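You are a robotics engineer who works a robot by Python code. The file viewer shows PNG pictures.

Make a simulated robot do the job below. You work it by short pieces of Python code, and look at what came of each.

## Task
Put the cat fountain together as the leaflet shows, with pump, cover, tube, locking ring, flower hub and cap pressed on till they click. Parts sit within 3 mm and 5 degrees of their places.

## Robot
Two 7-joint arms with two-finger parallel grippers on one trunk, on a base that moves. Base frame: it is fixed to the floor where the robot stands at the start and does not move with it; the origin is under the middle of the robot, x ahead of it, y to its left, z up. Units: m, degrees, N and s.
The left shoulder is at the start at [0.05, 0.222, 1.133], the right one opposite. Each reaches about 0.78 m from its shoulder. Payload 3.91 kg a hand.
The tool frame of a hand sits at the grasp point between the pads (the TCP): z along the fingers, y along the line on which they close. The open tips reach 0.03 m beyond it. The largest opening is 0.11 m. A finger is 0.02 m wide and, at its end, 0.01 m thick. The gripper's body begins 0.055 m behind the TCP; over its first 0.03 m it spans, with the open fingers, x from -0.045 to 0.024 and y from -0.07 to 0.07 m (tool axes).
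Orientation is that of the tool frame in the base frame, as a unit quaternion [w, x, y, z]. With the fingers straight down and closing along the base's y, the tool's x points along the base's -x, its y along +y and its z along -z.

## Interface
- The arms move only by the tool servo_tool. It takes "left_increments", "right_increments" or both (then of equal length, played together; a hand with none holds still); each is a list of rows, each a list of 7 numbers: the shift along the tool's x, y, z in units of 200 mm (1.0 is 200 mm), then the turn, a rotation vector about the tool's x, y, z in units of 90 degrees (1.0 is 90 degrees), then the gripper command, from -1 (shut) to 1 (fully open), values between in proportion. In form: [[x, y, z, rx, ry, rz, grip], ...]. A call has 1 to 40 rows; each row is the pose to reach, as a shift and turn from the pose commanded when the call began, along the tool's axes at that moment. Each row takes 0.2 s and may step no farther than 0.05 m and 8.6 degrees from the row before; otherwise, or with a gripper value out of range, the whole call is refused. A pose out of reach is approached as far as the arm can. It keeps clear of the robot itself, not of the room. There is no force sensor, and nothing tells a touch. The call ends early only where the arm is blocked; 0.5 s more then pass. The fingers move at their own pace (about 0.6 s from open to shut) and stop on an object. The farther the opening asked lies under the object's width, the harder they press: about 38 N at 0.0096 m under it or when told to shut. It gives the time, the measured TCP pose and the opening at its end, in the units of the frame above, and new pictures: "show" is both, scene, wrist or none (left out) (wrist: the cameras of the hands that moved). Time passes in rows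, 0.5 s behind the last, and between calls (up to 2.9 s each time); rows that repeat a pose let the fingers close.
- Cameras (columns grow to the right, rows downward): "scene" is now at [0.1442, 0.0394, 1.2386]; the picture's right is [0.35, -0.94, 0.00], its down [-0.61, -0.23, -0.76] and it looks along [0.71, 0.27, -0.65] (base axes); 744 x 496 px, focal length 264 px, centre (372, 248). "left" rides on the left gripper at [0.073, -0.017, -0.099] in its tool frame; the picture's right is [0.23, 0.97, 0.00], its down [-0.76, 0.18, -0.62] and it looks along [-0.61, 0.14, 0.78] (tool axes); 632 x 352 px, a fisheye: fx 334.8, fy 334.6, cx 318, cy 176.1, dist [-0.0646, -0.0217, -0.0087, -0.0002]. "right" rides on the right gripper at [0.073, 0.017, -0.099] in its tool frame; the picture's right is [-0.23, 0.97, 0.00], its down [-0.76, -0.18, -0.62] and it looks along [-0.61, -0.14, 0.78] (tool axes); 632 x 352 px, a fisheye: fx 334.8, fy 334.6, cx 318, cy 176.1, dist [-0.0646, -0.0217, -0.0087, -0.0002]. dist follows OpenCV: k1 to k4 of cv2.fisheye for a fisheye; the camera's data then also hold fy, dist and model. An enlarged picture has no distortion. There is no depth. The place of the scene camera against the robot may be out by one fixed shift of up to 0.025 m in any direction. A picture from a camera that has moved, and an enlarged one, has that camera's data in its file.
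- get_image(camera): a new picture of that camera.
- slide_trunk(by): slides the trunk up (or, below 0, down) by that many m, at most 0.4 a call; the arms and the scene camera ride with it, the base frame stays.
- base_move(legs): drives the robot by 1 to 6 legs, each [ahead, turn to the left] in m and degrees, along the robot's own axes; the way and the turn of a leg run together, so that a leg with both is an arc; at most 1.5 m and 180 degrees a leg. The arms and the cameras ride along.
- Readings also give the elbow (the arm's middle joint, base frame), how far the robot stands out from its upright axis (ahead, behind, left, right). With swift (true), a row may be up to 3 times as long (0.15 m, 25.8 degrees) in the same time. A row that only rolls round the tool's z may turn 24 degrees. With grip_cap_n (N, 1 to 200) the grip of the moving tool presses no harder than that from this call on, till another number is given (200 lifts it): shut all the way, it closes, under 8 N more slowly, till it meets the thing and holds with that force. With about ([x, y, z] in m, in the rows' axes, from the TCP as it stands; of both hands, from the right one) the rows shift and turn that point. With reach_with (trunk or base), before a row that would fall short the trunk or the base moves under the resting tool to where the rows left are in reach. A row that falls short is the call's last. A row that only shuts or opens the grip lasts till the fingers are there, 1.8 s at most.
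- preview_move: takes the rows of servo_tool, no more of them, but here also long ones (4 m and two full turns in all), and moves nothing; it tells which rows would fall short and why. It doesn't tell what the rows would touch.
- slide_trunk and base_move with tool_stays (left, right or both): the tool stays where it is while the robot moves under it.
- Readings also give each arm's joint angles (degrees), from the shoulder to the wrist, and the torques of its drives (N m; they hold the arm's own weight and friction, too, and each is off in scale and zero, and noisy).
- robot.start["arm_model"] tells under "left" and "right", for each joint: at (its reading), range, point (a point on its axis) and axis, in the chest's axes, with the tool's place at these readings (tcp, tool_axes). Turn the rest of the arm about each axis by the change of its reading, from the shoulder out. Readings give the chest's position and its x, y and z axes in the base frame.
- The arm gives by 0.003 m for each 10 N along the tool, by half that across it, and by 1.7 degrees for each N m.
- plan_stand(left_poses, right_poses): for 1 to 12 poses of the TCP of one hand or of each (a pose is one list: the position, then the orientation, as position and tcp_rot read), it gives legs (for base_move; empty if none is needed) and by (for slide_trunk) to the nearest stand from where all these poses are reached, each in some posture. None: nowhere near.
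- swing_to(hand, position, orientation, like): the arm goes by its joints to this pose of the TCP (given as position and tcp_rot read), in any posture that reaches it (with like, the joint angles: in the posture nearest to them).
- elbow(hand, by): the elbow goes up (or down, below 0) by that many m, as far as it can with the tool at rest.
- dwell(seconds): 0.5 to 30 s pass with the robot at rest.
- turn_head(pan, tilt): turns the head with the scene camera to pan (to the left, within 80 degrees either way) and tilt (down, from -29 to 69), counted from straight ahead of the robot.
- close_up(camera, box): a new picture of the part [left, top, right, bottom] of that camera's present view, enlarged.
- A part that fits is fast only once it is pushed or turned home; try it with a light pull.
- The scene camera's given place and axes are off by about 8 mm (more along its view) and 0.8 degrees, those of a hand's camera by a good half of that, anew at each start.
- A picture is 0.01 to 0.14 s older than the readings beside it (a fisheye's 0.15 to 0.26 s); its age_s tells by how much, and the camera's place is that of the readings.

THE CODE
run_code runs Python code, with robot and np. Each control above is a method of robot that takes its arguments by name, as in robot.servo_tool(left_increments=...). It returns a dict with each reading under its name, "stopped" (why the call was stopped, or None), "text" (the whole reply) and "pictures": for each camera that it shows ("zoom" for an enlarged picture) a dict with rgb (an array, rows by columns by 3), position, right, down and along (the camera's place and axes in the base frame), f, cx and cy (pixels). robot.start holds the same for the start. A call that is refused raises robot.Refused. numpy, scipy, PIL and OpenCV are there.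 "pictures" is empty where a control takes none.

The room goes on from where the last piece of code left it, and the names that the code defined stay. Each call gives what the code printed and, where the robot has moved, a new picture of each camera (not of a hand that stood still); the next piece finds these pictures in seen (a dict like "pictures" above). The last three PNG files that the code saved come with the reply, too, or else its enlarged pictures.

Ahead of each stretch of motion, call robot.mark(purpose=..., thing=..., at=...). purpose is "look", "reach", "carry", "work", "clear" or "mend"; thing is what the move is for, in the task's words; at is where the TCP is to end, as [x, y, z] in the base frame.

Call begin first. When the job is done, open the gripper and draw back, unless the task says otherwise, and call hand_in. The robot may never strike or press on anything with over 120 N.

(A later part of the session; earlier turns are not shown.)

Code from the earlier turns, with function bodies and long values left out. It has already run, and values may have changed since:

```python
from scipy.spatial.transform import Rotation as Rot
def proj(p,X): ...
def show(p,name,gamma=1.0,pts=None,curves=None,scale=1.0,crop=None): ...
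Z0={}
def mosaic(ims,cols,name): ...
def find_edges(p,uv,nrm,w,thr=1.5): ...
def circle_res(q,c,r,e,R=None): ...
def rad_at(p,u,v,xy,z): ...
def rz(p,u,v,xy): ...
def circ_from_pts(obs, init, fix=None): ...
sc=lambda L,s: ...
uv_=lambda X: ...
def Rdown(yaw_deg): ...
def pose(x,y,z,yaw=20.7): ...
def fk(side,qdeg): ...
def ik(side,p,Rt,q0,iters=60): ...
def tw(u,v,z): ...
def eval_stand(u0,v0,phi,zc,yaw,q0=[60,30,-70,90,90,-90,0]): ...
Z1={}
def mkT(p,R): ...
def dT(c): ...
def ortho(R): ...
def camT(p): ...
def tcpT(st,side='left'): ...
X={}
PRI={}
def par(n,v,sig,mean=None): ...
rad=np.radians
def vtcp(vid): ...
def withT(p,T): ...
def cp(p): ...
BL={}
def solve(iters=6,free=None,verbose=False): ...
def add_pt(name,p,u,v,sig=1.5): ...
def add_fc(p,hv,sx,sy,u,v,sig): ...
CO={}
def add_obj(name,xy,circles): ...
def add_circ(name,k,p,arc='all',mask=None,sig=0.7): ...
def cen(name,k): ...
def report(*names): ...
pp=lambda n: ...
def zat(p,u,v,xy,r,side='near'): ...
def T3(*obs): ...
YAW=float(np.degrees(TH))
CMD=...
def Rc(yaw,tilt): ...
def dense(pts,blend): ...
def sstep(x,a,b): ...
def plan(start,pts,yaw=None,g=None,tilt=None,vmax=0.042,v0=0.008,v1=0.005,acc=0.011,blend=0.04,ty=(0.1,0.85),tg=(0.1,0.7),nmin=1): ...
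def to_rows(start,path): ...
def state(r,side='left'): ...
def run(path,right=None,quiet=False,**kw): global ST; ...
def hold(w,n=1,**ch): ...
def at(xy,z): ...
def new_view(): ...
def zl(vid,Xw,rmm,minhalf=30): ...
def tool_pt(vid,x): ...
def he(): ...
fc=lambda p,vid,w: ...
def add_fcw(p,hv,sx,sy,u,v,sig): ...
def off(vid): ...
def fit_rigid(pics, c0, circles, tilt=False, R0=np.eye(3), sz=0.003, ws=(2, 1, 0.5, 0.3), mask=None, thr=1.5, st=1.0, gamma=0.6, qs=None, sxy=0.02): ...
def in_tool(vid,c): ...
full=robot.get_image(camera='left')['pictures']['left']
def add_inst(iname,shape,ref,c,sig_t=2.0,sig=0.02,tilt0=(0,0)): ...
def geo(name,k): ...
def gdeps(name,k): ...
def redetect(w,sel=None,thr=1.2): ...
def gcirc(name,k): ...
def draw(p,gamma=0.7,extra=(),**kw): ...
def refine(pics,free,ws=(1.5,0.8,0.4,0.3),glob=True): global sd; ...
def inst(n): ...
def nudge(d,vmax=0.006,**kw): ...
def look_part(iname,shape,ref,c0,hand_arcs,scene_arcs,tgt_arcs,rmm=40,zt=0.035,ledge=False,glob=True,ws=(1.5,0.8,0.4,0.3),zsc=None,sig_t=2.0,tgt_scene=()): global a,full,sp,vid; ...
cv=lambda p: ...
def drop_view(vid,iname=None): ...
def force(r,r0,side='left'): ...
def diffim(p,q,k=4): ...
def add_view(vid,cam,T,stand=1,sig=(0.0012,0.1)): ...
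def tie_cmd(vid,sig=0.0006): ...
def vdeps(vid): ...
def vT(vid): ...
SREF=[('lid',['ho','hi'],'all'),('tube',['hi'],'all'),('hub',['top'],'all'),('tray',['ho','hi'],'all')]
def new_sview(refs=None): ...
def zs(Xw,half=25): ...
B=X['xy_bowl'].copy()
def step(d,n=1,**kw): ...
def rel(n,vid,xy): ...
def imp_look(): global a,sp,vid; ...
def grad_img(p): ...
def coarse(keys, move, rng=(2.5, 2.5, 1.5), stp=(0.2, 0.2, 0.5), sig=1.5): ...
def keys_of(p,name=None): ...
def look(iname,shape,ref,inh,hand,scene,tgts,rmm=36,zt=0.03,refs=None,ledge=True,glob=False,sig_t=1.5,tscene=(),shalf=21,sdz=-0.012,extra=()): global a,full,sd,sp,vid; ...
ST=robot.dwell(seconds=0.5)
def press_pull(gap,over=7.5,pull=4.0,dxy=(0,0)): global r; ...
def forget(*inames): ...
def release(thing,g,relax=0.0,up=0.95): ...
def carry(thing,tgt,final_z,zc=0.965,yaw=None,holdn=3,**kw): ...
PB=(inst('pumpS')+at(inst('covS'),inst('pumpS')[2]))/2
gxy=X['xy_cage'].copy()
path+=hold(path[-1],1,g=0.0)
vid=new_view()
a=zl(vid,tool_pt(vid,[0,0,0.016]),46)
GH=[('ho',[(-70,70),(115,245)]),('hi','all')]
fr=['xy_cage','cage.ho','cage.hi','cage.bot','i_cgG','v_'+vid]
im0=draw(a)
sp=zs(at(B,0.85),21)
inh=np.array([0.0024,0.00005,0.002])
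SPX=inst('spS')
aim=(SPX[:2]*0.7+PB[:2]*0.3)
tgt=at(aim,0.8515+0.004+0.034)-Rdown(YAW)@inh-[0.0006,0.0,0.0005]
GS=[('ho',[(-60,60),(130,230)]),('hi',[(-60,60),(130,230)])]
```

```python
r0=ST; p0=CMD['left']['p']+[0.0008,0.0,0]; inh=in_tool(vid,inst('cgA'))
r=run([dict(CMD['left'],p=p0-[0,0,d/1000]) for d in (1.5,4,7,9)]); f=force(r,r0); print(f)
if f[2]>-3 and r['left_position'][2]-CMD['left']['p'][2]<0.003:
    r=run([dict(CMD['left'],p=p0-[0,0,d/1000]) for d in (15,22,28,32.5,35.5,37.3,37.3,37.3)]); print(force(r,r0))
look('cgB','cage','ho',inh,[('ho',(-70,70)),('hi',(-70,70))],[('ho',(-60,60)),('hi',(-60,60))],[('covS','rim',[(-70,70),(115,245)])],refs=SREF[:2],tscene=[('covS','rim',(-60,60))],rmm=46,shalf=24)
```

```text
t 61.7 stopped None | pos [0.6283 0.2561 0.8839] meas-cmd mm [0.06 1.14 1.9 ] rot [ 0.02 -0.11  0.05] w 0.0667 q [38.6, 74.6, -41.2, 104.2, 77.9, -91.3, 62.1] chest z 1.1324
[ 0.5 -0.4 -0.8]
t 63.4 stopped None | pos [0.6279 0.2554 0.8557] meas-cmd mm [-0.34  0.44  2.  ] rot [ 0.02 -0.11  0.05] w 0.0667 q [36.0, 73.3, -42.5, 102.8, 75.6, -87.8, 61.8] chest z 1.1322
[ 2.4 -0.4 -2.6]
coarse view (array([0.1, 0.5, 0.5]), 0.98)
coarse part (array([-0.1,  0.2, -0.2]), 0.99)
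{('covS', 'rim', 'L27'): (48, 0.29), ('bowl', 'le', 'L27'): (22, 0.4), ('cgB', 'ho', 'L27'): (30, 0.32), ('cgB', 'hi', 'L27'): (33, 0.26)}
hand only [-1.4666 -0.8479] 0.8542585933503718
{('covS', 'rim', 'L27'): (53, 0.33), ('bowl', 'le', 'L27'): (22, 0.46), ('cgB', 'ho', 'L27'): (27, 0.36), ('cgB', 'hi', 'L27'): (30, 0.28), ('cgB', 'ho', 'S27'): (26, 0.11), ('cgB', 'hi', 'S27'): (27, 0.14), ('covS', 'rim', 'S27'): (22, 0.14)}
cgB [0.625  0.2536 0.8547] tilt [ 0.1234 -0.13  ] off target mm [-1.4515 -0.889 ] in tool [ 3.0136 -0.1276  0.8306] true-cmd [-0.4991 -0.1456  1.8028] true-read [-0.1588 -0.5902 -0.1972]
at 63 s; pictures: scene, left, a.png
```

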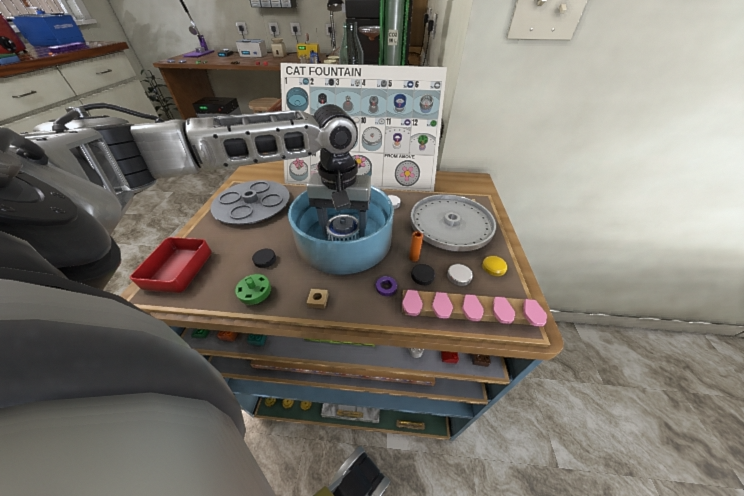

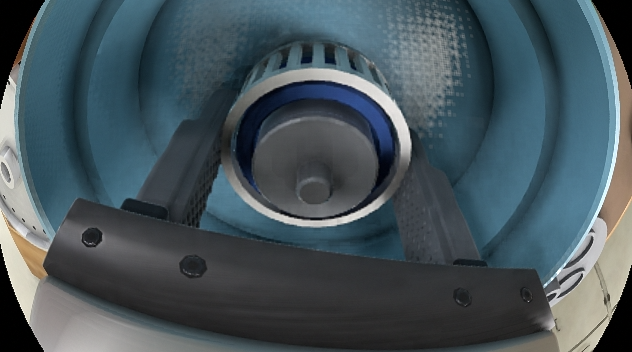

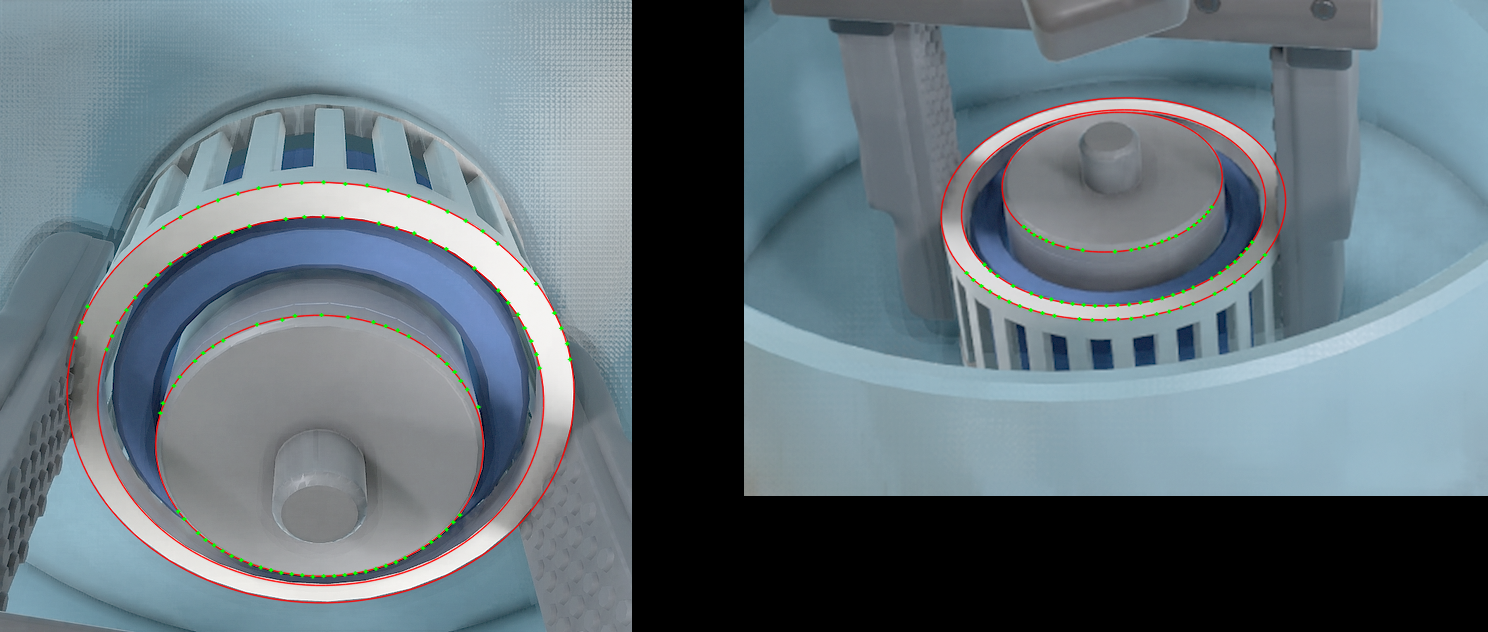

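```python
forget('cgA','cgB'); drop_view('L26'); drop_view('L27')
txy=X['xy_tube'].copy(); TZ=X['tube.hi'][1]
par('tube.ho',[0.00995,TZ-0.001],[0.001,0.002]); par('tube.bot',[0.00995,0.8115],[0.0005,0.002])
for p in [Z1['tube']['left'],Z0['tube'][1],Z1['tube']['right']]: add_circ('tube','ho',p,(-80,80) if p['cam']=='right' else 'all'); add_circ('tube','bot',p,(-60,60))
for p in [Z1['tube']['scene'],Z0['tube'][0]]: add_circ('tube','ho',p,(-80,80)); add_circ('tube','bot',p,(-60,60))
for w in (0.6,0.4): redetect(w,lambda k,o:k[0]=='tube' and k[1]!='hi'); solve(3,free=['tube.ho','tube.bot'])
report('tube')
robot.mark(purpose='clear',thing='cage',at=[0.629,0.2557,0.95])
w=dict(CMD['left']); w['p']=w['p']+[0.0012,0.0007,0.0015]
r=run([w,dict(w),dict(w,g=0.082)],quiet=True)
robot.mark(purpose='reach',thing='tube',at=[float(txy[0]),float(txy[1]),0.877])
path=plan(CMD['left'],[at(CMD['left']['p'],0.955),at(txy,0.955),at(txy,0.877)],g=0.040,blend=[0.035,0.03],tg=(0.42,0.7),v1=0.004)
path+=hold(path[-1],1,g=0.0)
r=run(path,grip_cap_n=200)
vid=new_view(); SREF=[('lid',['ho','hi'],'all'),('tray',['ho','hi'],'all')]; sv,pics=new_sview(SREF); a=zl(vid,tool_pt(vid,[0,0,0.025]),32); sp=zs(at(txy,0.845)); sp2=zs(at(B,0.85),21)
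add_inst('tuG','tube','hi',tool_pt(vid,[0,0,0.001]))
TUH=[('hi','all'),('ho',[(-60,60),(130,230)]),('bot',(-60,60))]
for k,ar in TUH: add_circ('tuG',k,a,ar)
print(coarse(keys_of(a),'tuG',rng=(3,1.5,2)))
refine([a],['i_tuG'],ws=(0.4,0.3),glob=False); rel('tuG',vid,txy); inh=in_tool(vid,inst('tuG'))
add_inst('cgS','cage','ho',at(PB,0.8543)); PRI['i_cgS'][1][2:]=[0.0003,rad(0.1),rad(0.1)]
for k in('ho','hi'): add_circ('cgS',k,sp2,(-110,110))
print(coarse(keys_of(sp2),'cgS',rng=(2,2,0)))
refine([sp2],['i_cgS'],ws=(0.5,0.4),glob=False); rel('cgS',vid,PB)
mosaic([draw(a),show(sp,None,0.7,curves=[proj(cp(sp),gcirc('tuG',k)) for k in('hi','bot')]),draw(sp2)],2,'a.png')
```

```text
tube [0.6435 0.1003] hi(r 6.28 z 876.4) ho(r 9.98 z 875.6) bot(r 9.80 z 811.8)
t 67.5 stopped None | pos [0.6435 0.1012 0.8794] meas-cmd mm [0.04 0.94 2.4 ] rot [-0.13  0.09 -0.06] w 0.019 q [60.7, 51.7, -62.8, 99.9, 73.3, -96.2, 81.1] chest z 1.133
(array([-0.4, -0.5, -0.5]), 0.97)
{('tuG', 'hi', 'L28'): (80, 0.51), ('tuG', 'ho', 'L28'): (48, 0.28), ('tuG', 'bot', 'L28'): (29, 0.11)}
tuG [0.6435 0.1011 0.877 ] tilt [-0.6023 -0.1676] off target mm [0.0261 0.8824] in tool [ 0.0294 -0.0403  2.3766] true-cmd [0.0427 0.9362 2.4   ] true-read [0. 0. 0.]
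(array([-0.2, -0.2,  0. ]), 1.0)
{('cgS', 'ho', 'S28'): (42, 0.18), ('cgS', 'hi', 'S28'): (45, 0.17)}
cgS [0.626  0.2541 0.8544] tilt [-0.0082 -0.0097] off target mm [-0.4177 -0.414 ] in tool [-39.0485 148.8855  24.6997] true-cmd [0.0427 0.9362 2.4   ] true-read [0. 0. 0.]
at 68 s; pictures: scene, left, a.png
```

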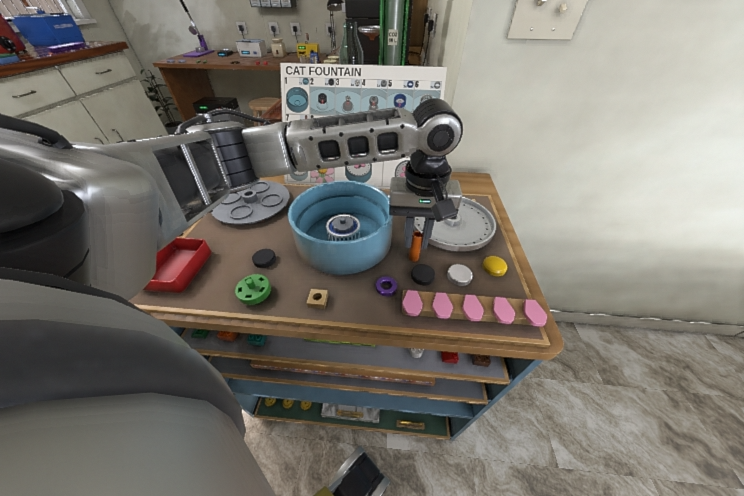

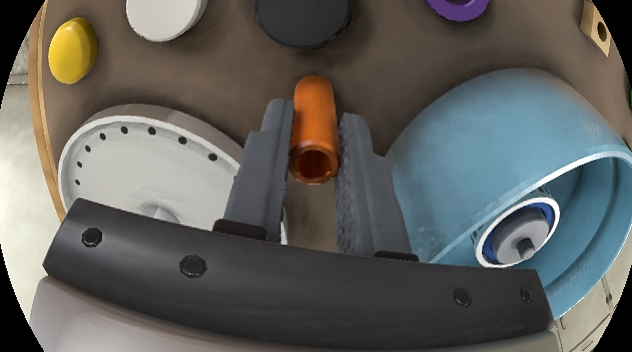

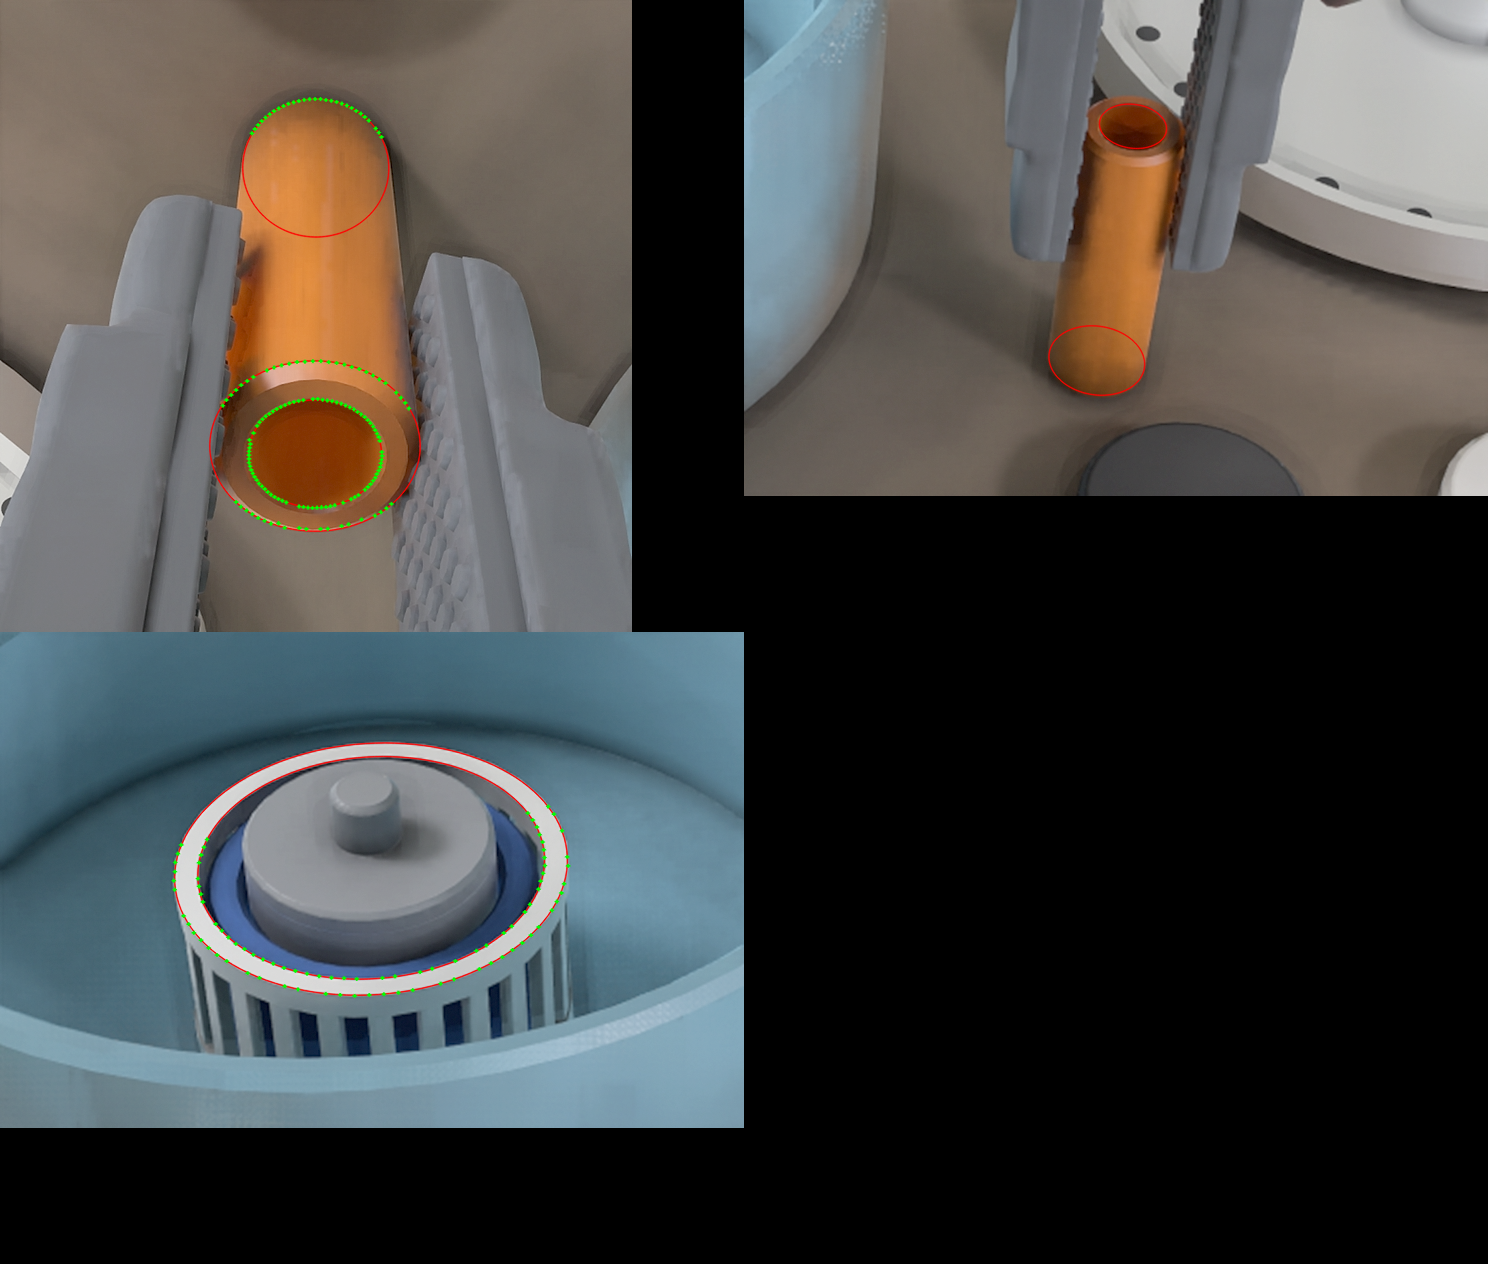

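```python
tgt=at(PB,0.8706+0.003+0.066)-Rdown(YAW)@inh-[0.0003,0.0,0.0008]
r=carry('tube',tgt,tgt[2]-0.013,zc=0.988,blend=[0.03,0.03],tilt=[rad(0.4),rad(0.15),0])
TUS=[('hi','all'),('ho',(-60,60)),('bot',(-70,70))]
look('tuA','tube','hi',inh,TUH,TUS,[('covS','rim',(-75,75)),('cgS','ho',(-60,60)),('cgS','hi',(-60,60))],refs=SREF[:1],tscene=[('covS','rim',(-75,75)),('cgS','ho',(-80,80))],rmm=42,zt=0.04,shalf=26,sdz=-0.05)
def axis_at(n,dz): x=X['i_'+n]; return x[:3]+Rot.from_rotvec([x[3],x[4],0]).as_matrix()[:,2]*dz
print('tube bottom off',(axis_at('tuA',-0.066)-at(inst('covS'),0.8706))*1000)
```

```text
t 70.4 stopped None | pos [0.6252 0.2552 0.9424] meas-cmd mm [-0.94  0.67  1.22] rot [0.34 0.06 0.05] w 0.019 q [67.5, 79.0, -64.7, 106.0, 86.7, -94.5, 64.1] chest z 1.1336
coarse view (array([0.1, 0.9, 0. ]), 0.99)
coarse part (array([ 0.1, -0.1,  0. ]), 0.97)
{('covS', 'rim', 'L29'): (21, 0.41), ('cgS', 'ho', 'L29'): (28, 0.22), ('cgS', 'hi', 'L29'): (25, 0.21), ('bowl', 'le', 'L29'): (21, 0.18), ('tuA', 'hi', 'L29'): (83, 0.54), ('tuA', 'ho', 'L29'): (42, 0.3), ('tuA', 'bot', 'L29'): (27, 0.15)}
hand only [-1.0562 -0.3041] 0.9397096586010343
{('covS', 'rim', 'L29'): (23, 0.58), ('cgS', 'ho', 'L29'): (27, 0.2), ('cgS', 'hi', 'L29'): (27, 0.16), ('bowl', 'le', 'L29'): (25, 0.59), ('tuA', 'hi', 'L29'): (83, 0.4), ('tuA', 'ho', 'L29'): (35, 0.35), ('tuA', 'bot', 'L29'): (29, 0.14), ('tuA', 'hi', 'S29'): (71, 0.37), ('tuA', 'ho', 'S29'): (14, 0.18), ('tuA', 'bot', 'S29'): (32, 0.25), ('covS', 'rim', 'S29'): (31, 0.19), ('cgS', 'ho', 'S29'): (33, 0.18)}
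tuA [0.6251 0.254  0.9405] tilt [ 0.0796 -0.1472] off target mm [-1.3137 -0.5007] in tool [ 0.1425 -0.1287  2.222 ] true-cmd [-0.9371 -0.3924  1.5725] true-read [ 0.0078 -1.059   0.3491]
tube bottom off [-1.0846 -0.3197  3.9264]
at 70 s; pictures: scene, left, a.png
```

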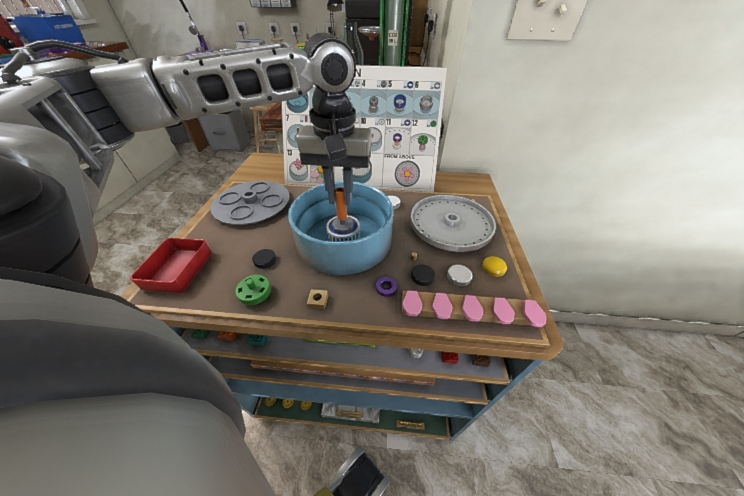

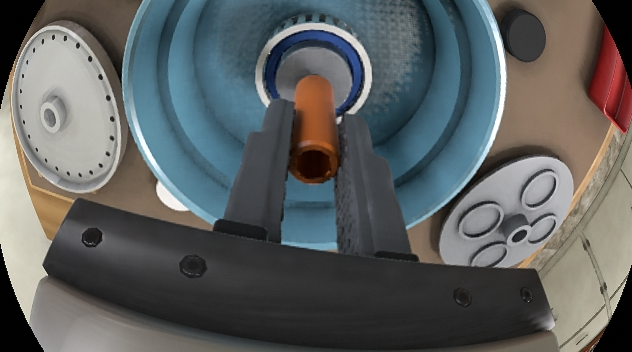

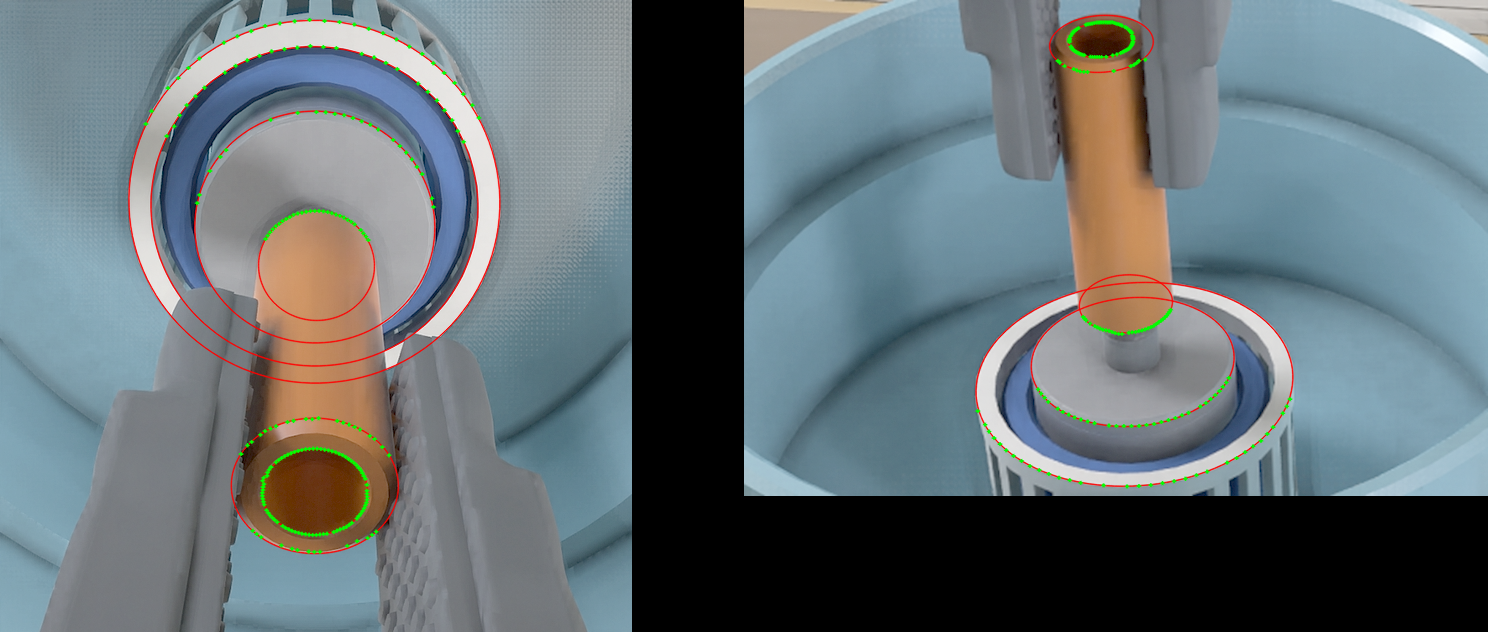

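```python
r0=ST; p0=CMD['left']['p']+[0.0008,0.0002,0]; inh=in_tool(vid,inst('tuA'))
r=run([dict(CMD['left'],p=p0-[0,0,d/1000]) for d in (1.5,4,7,10,10,10)]); print(force(r,r0))
TT=[('covS','rim',(-75,75)),('cgS','ho',(-60,60)),('cgS','hi',(-60,60))]
look('tuB','tube','hi',inh,TUH,TUS,TT,refs=SREF[:1],tscene=[('covS','rim',(-75,75)),('cgS','ho',(-80,80))],rmm=42,zt=0.04,shalf=26,sdz=-0.045)
print('tube bottom off',(axis_at('tuB',-0.066)-at(inst('covS'),0.8606))*1000)
```

```text
t 71.7 stopped None | pos [0.627  0.2536 0.9314] meas-cmd mm [ 0.06 -1.13  0.22] rot [0.43 0.2  0.05] w 0.019 q [66.2, 78.8, -65.3, 105.7, 85.9, -92.8, 64.0] chest z 1.1336
[-0.3  0.1 -0.5]
coarse view (array([ 0.7, -0.3,  0. ]), 0.98)
coarse part (array([ 0.1, -0. ,  0. ]), 0.98)
{('covS', 'rim', 'L30'): (24, 0.42), ('cgS', 'ho', 'L30'): (23, 0.19), ('cgS', 'hi', 'L30'): (28, 0.2), ('bowl', 'le', 'L30'): (27, 0.27), ('tuB', 'hi', 'L30'): (81, 0.49), ('tuB', 'ho', 'L30'): (46, 0.35), ('tuB', 'bot', 'L30'): (27, 0.11)}
hand only [-0.0161 -0.6086] 0.9289585052331694
{('covS', 'rim', 'L30'): (21, 0.46), ('cgS', 'ho', 'L30'): (24, 0.21), ('cgS', 'hi', 'L30'): (29, 0.23), ('bowl', 'le', 'L30'): (22, 0.46), ('tuB', 'hi', 'L30'): (80, 0.51), ('tuB', 'ho', 'L30'): (42, 0.36), ('tuB', 'bot', 'L30'): (29, 0.15), ('tuB', 'hi', 'S30'): (57, 0.35), ('tuB', 'ho', 'S30'): (18, 0.21), ('tuB', 'bot', 'S30'): (27, 0.12), ('covS', 'rim', 'S30'): (29, 0.2), ('cgS', 'ho', 'S30'): (32, 0.15)}
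tuB [0.6264 0.2539 0.9291] tilt [0.0869 0.0502] off target mm [-0.0678 -0.5537] in tool [-0.0664 -0.0661  2.5562] true-cmd [-0.6569 -0.7845  0.4987] true-read [-0.712   0.3488  0.2753]
tube bottom off [-0.0662 -0.3643  2.5187]
at 72 s; pictures: scene, left, a.png
```

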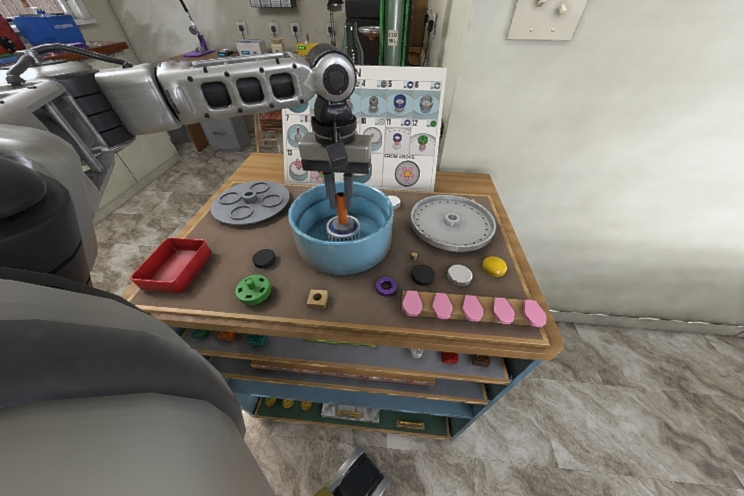

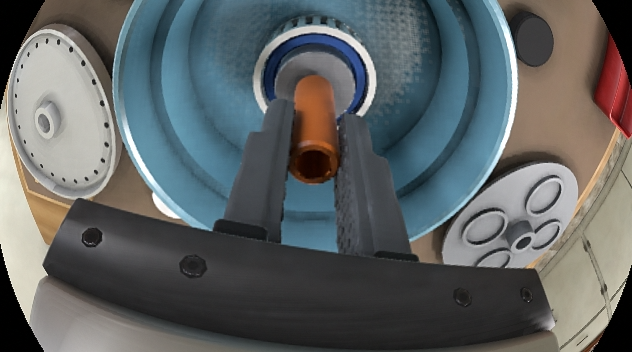

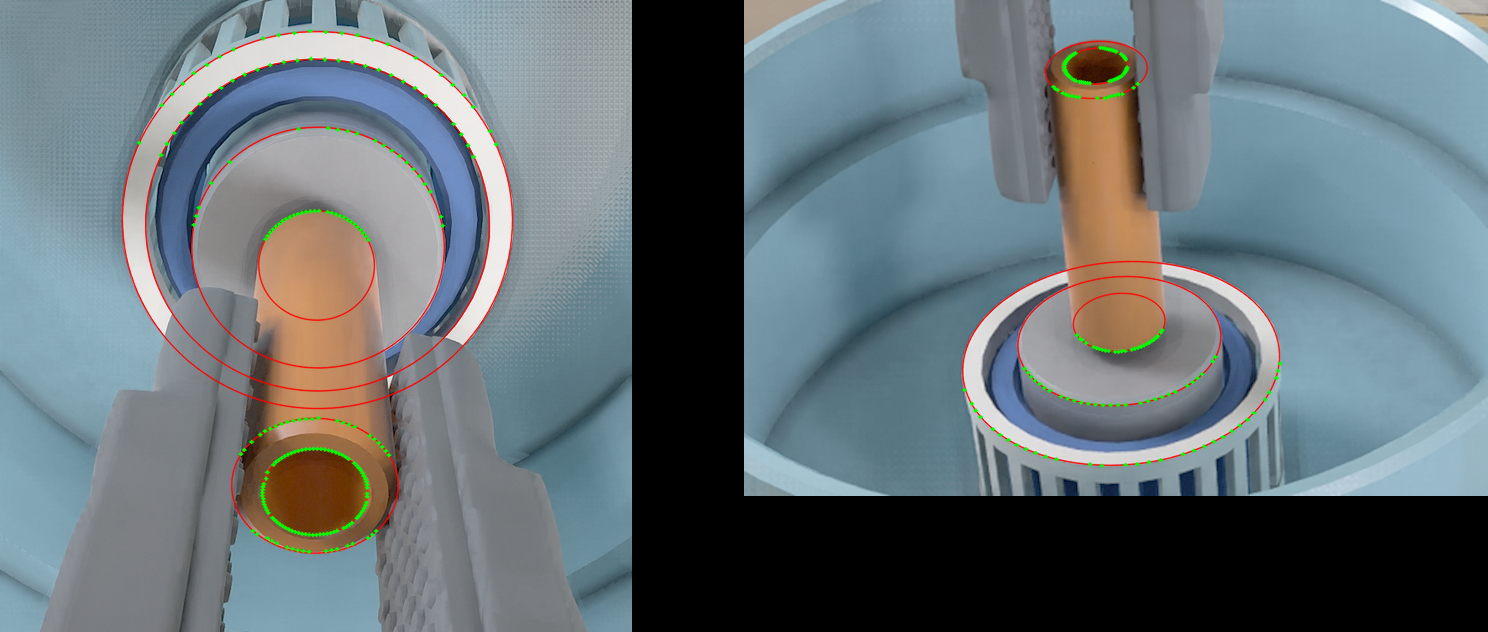

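```python
robot.mark(purpose='work',thing='tube',at=[0.6267,0.2545,0.929])
press_pull(2.5,dxy=(0,0.3))
look('tuC','tube','hi',inh,TUH,TUS,TT,refs=SREF[:1],tscene=[('covS','rim',(-75,75)),('cgS','ho',(-80,80))],rmm=42,zt=0.04,shalf=26,sdz=-0.045)
print('tube bottom off',(axis_at('tuC',-0.066)-at(inst('covS'),0.8606))*1000)
```

```text
t 72.8 stopped None | pos [0.627  0.2539 0.9293] meas-cmd mm [ 0.06 -1.13  8.12] rot [ 0.36 -0.05  0.05] w 0.019 q [65.6, 78.8, -65.4, 105.4, 85.6, -92.0, 63.7] chest z 1.1339
press [  2.2  -0.9 -14.8]
t 73.9 stopped None | pos [0.6288 0.2538 0.9327] meas-cmd mm [ 1.86 -1.23  0.02] rot [0.3  0.29 0.05] w 0.019 q [66.1, 78.8, -64.9, 105.3, 86.0, -93.0, 63.7] chest z 1.1331
pull [ 1.1  0.2 -0.1] rose mm 3.3999999999999586
coarse view (array([ 1.1, -1.1,  0. ]), 0.96)
coarse part (array([0.1, 0.1, 0. ]), 0.98)
{('covS', 'rim', 'L31'): (15, 0.71), ('cgS', 'ho', 'L31'): (21, 0.3), ('cgS', 'hi', 'L31'): (27, 0.27), ('bowl', 'le', 'L31'): (25, 0.3), ('tuC', 'hi', 'L31'): (79, 0.53), ('tuC', 'ho', 'L31'): (41, 0.3), ('tuC', 'bot', 'L31'): (23, 0.2)}
hand only [1.1355 0.1302] 0.9306524993203448
{('covS', 'rim', 'L31'): (10, 0.56), ('cgS', 'ho', 'L31'): (25, 0.37), ('cgS', 'hi', 'L31'): (26, 0.22), ('bowl', 'le', 'L31'): (22, 0.44), ('tuC', 'hi', 'L31'): (79, 0.57), ('tuC', 'ho', 'L31'): (42, 0.47), ('tuC', 'bot', 'L31'): (20, 0.19), ('tuC', 'hi', 'S31'): (71, 0.43), ('tuC', 'ho', 'S31'): (17, 0.17), ('tuC', 'bot', 'S31'): (23, 0.14), ('covS', 'rim', 'S31'): (3, 0.57), ('cgS', 'ho', 'S31'): (32, 0.12)}
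tuC [0.6276 0.2547 0.9305] tilt [0.1067 0.2795] off target mm [1.1554 0.2571] in tool [-0.1584 -0.0684  2.7055] true-cmd [ 0.4845 -0.2999  0.573 ] true-read [-1.3706  0.9334  0.5495]
tube bottom off [0.893  0.4693 3.9441]
at 74 s; pictures: scene, a.png
```

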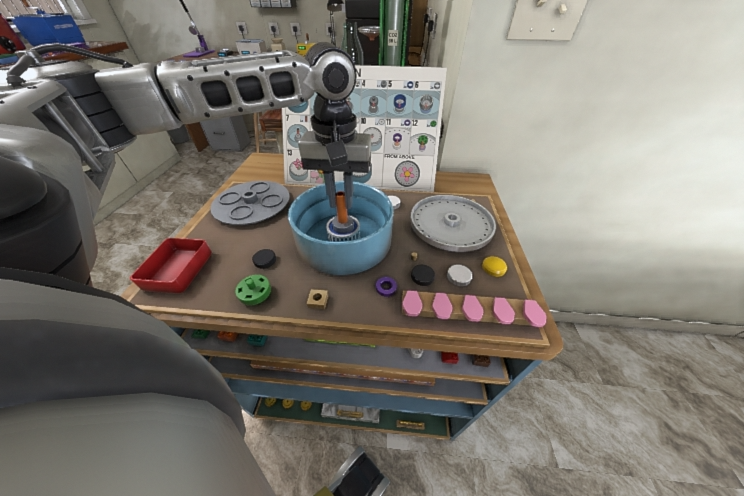

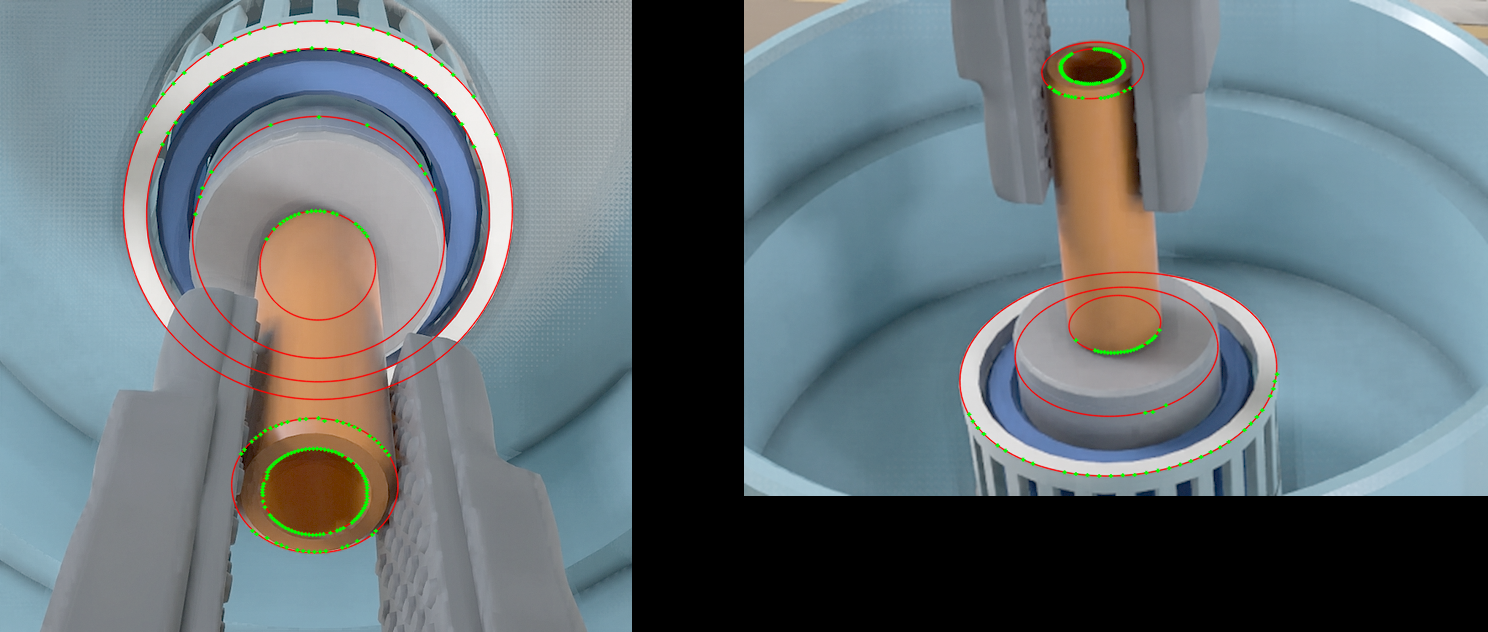

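```python
for v in ('L29','L30','L31'): drop_view(v)
for v in ('S29','S30','S31'): drop_view(v)
forget('tuG','tuA','tuB')
robot.mark(purpose='mend',thing='cover',at=[0.6263,0.2545,0.949])
r0=ST; path=nudge([-0.7,0,16],vmax=0.006); r=run(path+hold(path[-1],3)); print(force(r,r0))
inh=np.array([-0.0001,-0.00007,0.0026])
TT=[('cgS','ho',(-60,60)),('cgS','hi',(-60,60))]
look('tuD','tube','hi',inh,TUH,TUS,TT,refs=SREF[:1],tscene=[('cgS','ho',(-80,80))],rmm=42,zt=0.05,shalf=28,sdz=-0.05)
print('tube bottom off',(axis_at('tuD',-0.066)-at(inst('covS'),0.8606))*1000)
s2=zs(at(B,0.862),21); show(s2,'b.png',0.55,scale=1.6)
```

```text
t 75.4 stopped None | pos [0.6264 0.2554 0.9502] meas-cmd mm [0.16 0.37 1.52] rot [0.32 0.18 0.05] w 0.019 q [67.7, 79.0, -63.5, 105.7, 87.0, -95.7, 63.8] chest z 1.1331
[-0.6 -0.2  0.1]
coarse view (array([ 0.5, -0.3,  0. ]), 0.99)
coarse part (array([-0., -0.,  0.]), 0.98)
{('cgS', 'ho', 'L32'): (21, 0.27), ('cgS', 'hi', 'L32'): (25, 0.26), ('bowl', 'le', 'L32'): (22, 0.53), ('tuD', 'hi', 'L32'): (75, 0.64), ('tuD', 'ho', 'L32'): (46, 0.28), ('tuD', 'bot', 'L32'): (24, 0.11)}
hand only [-0.1787  1.0833] 0.9471059000737329
{('cgS', 'ho', 'L32'): (25, 0.41), ('cgS', 'hi', 'L32'): (28, 0.2), ('bowl', 'le', 'L32'): (24, 0.55), ('tuD', 'hi', 'L32'): (75, 0.58), ('tuD', 'ho', 'L32'): (46, 0.28), ('tuD', 'bot', 'L32'): (24, 0.14), ('tuD', 'hi', 'S32'): (64, 0.42), ('tuD', 'ho', 'S32'): (22, 0.23), ('tuD', 'bot', 'S32'): (31, 0.09), ('cgS', 'ho', 'S32'): (21, 0.17)}
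tuD [0.6262 0.2555 0.9472] tilt [0.1844 0.1622] off target mm [-0.2133  1.0377] in tool [-0.0558 -0.0697  2.506 ] true-cmd [-0.0934  0.5176  1.0552] true-read [-0.2485  0.151  -0.4683]
tube bottom off [-0.3407  1.3394 20.6258]
at 75 s; pictures: scene, left, a.png, b.png
```

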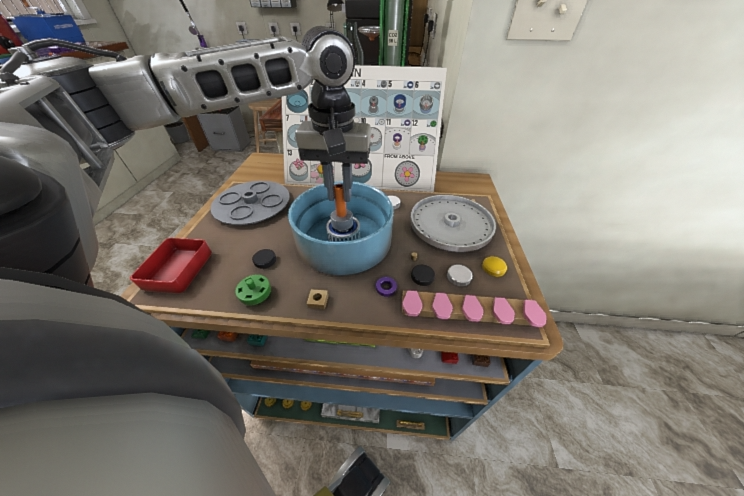

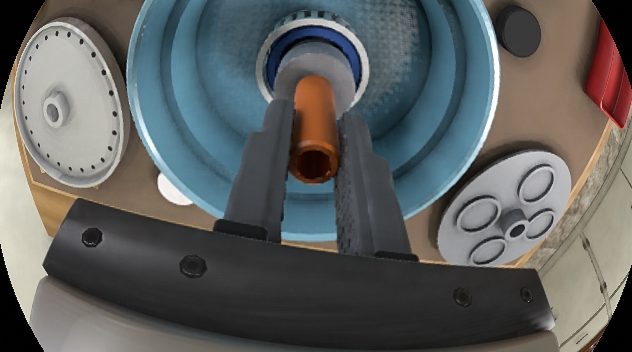

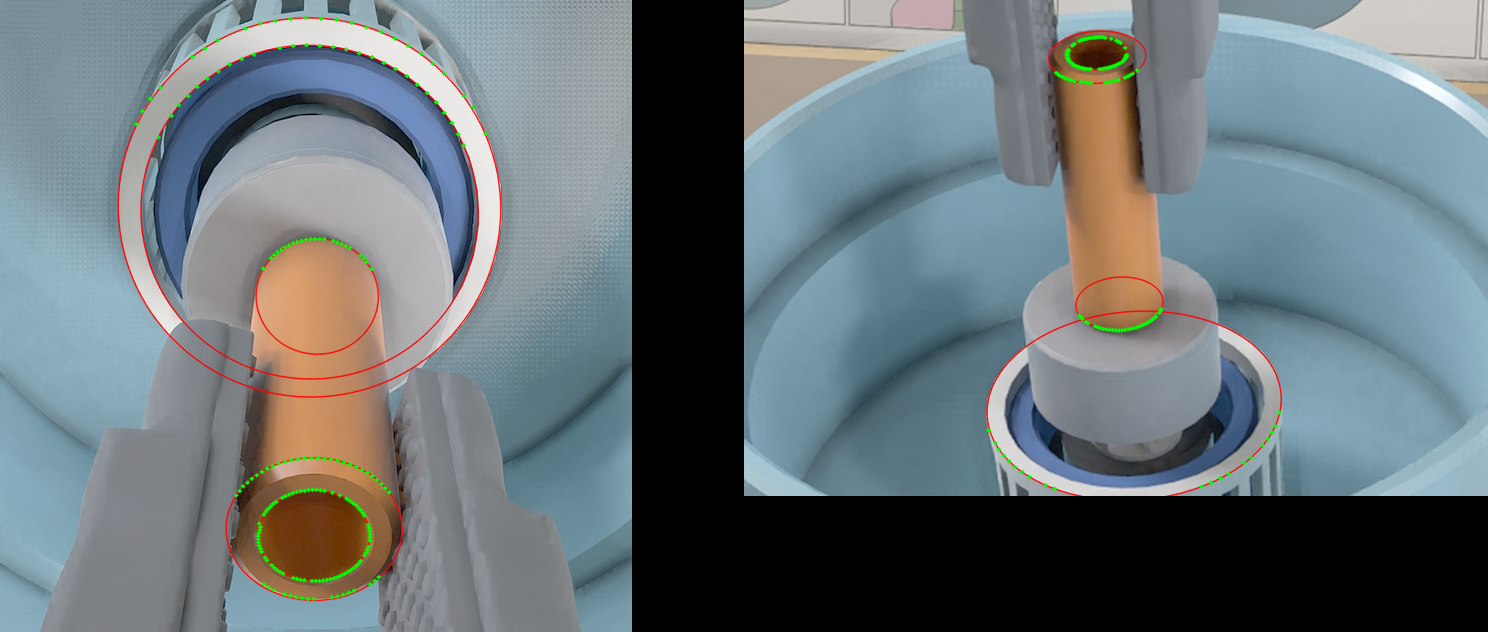

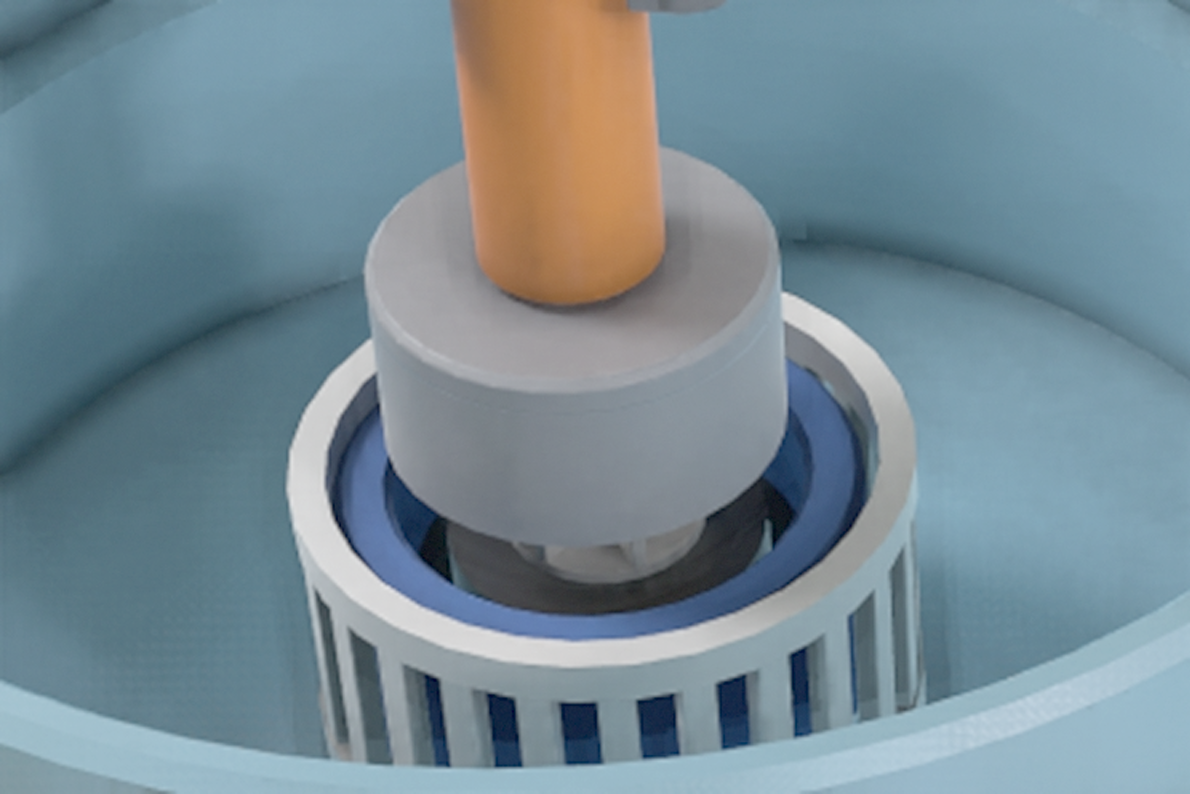

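```python
add_inst('cvH','cover','rim',axis_at('tuD',-0.067))
CH2=[('rim',(-80,80)),('bot',(-55,55))]; CS2=[('rim',(-75,75)),('bot',(-65,65))]
for k,ar in CH2: add_circ('cvH',k,a,ar)
for k,ar in CS2: add_circ('cvH',k,s2,ar)
refine([a,s2],['i_cvH'],ws=(0.6,0.4,0.3),glob=False); rel('cvH',vid,PB); cinh=in_tool(vid,inst('cvH'))
d=(PB[:2]-inst('cvH')[:2])*1000
r0=ST; p0=CMD['left']['p']+[d[0]*0.8/1000,d[1]*0.8/1000,0]
r=run([dict(CMD['left'],p=p0-[0,0,dd/1000]) for dd in (2,6,10,12.5,12.5,12.5,12.5)]); print(force(r,r0))
look('cvI','cover','rim',cinh,[('rim',(-80,80))],[('rim',(-75,75))],TT,refs=SREF[:1],tscene=[('cgS','ho',(-80,80))],rmm=42,zt=0.055,shalf=24,sdz=-0.005,sig_t=0.3)
```

```text
{('cgS', 'ho', 'L32'): (26, 0.39), ('cgS', 'hi', 'L32'): (27, 0.24), ('tuD', 'hi', 'L32'): (79, 0.58), ('tuD', 'ho', 'L32'): (42, 0.24), ('tuD', 'bot', 'L32'): (25, 0.15), ('cvH', 'rim', 'L32'): (25, 0.68), ('cvH', 'bot', 'L32'): (25, 0.25), ('cvH', 'rim', 'S32'): (27, 0.16), ('cvH', 'bot', 'S32'): (24, 0.23)}
cvH [0.6262 0.2559 0.8801] tilt [0.0152 0.6468] off target mm [-0.1856  1.3706] in tool [-0.2915 -0.2789 69.6743] true-cmd [-0.0934  0.5176  1.0552] true-read [-0.2485  0.151  -0.4683]
t 76.9 stopped None | pos [0.6268 0.2539 0.9381] meas-cmd mm [ 0.41 -0.04  1.92] rot [0.32 0.18 0.05] w 0.019 q [66.3, 78.7, -64.2, 105.5, 86.1, -93.9, 63.8] chest z 1.1331
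[-0.4  0.3  1.1]
coarse view (array([-0.1, -0.5,  0. ]), 0.99)
coarse part (array([ 0.1,  0.1, -0.2]), 0.94)
{('cgS', 'ho', 'L33'): (26, 0.31), ('cgS', 'hi', 'L33'): (29, 0.29), ('bowl', 'le', 'L33'): (25, 0.43), ('cvI', 'rim', 'L33'): (27, 0.35)}
hand only [0.7053 0.2368] 0.868513667203111
{('cgS', 'ho', 'L33'): (23, 0.34), ('cgS', 'hi', 'L33'): (28, 0.19), ('bowl', 'le', 'L33'): (24, 0.54), ('cvI', 'rim', 'L33'): (27, 0.33), ('cvI', 'rim', 'S33'): (29, 0.18), ('cgS', 'ho', 'S33'): (34, 0.13)}
cvI [0.6272 0.2547 0.8683] tilt [0.0642 0.0273] off target mm [0.766 0.229] in tool [-0.1594 -0.2561 69.1124] true-cmd [0.8187 0.4755 1.2395] true-read [ 0.4122  0.5124 -0.6839]
at 77 s; pictures: scene, left, a.png
```

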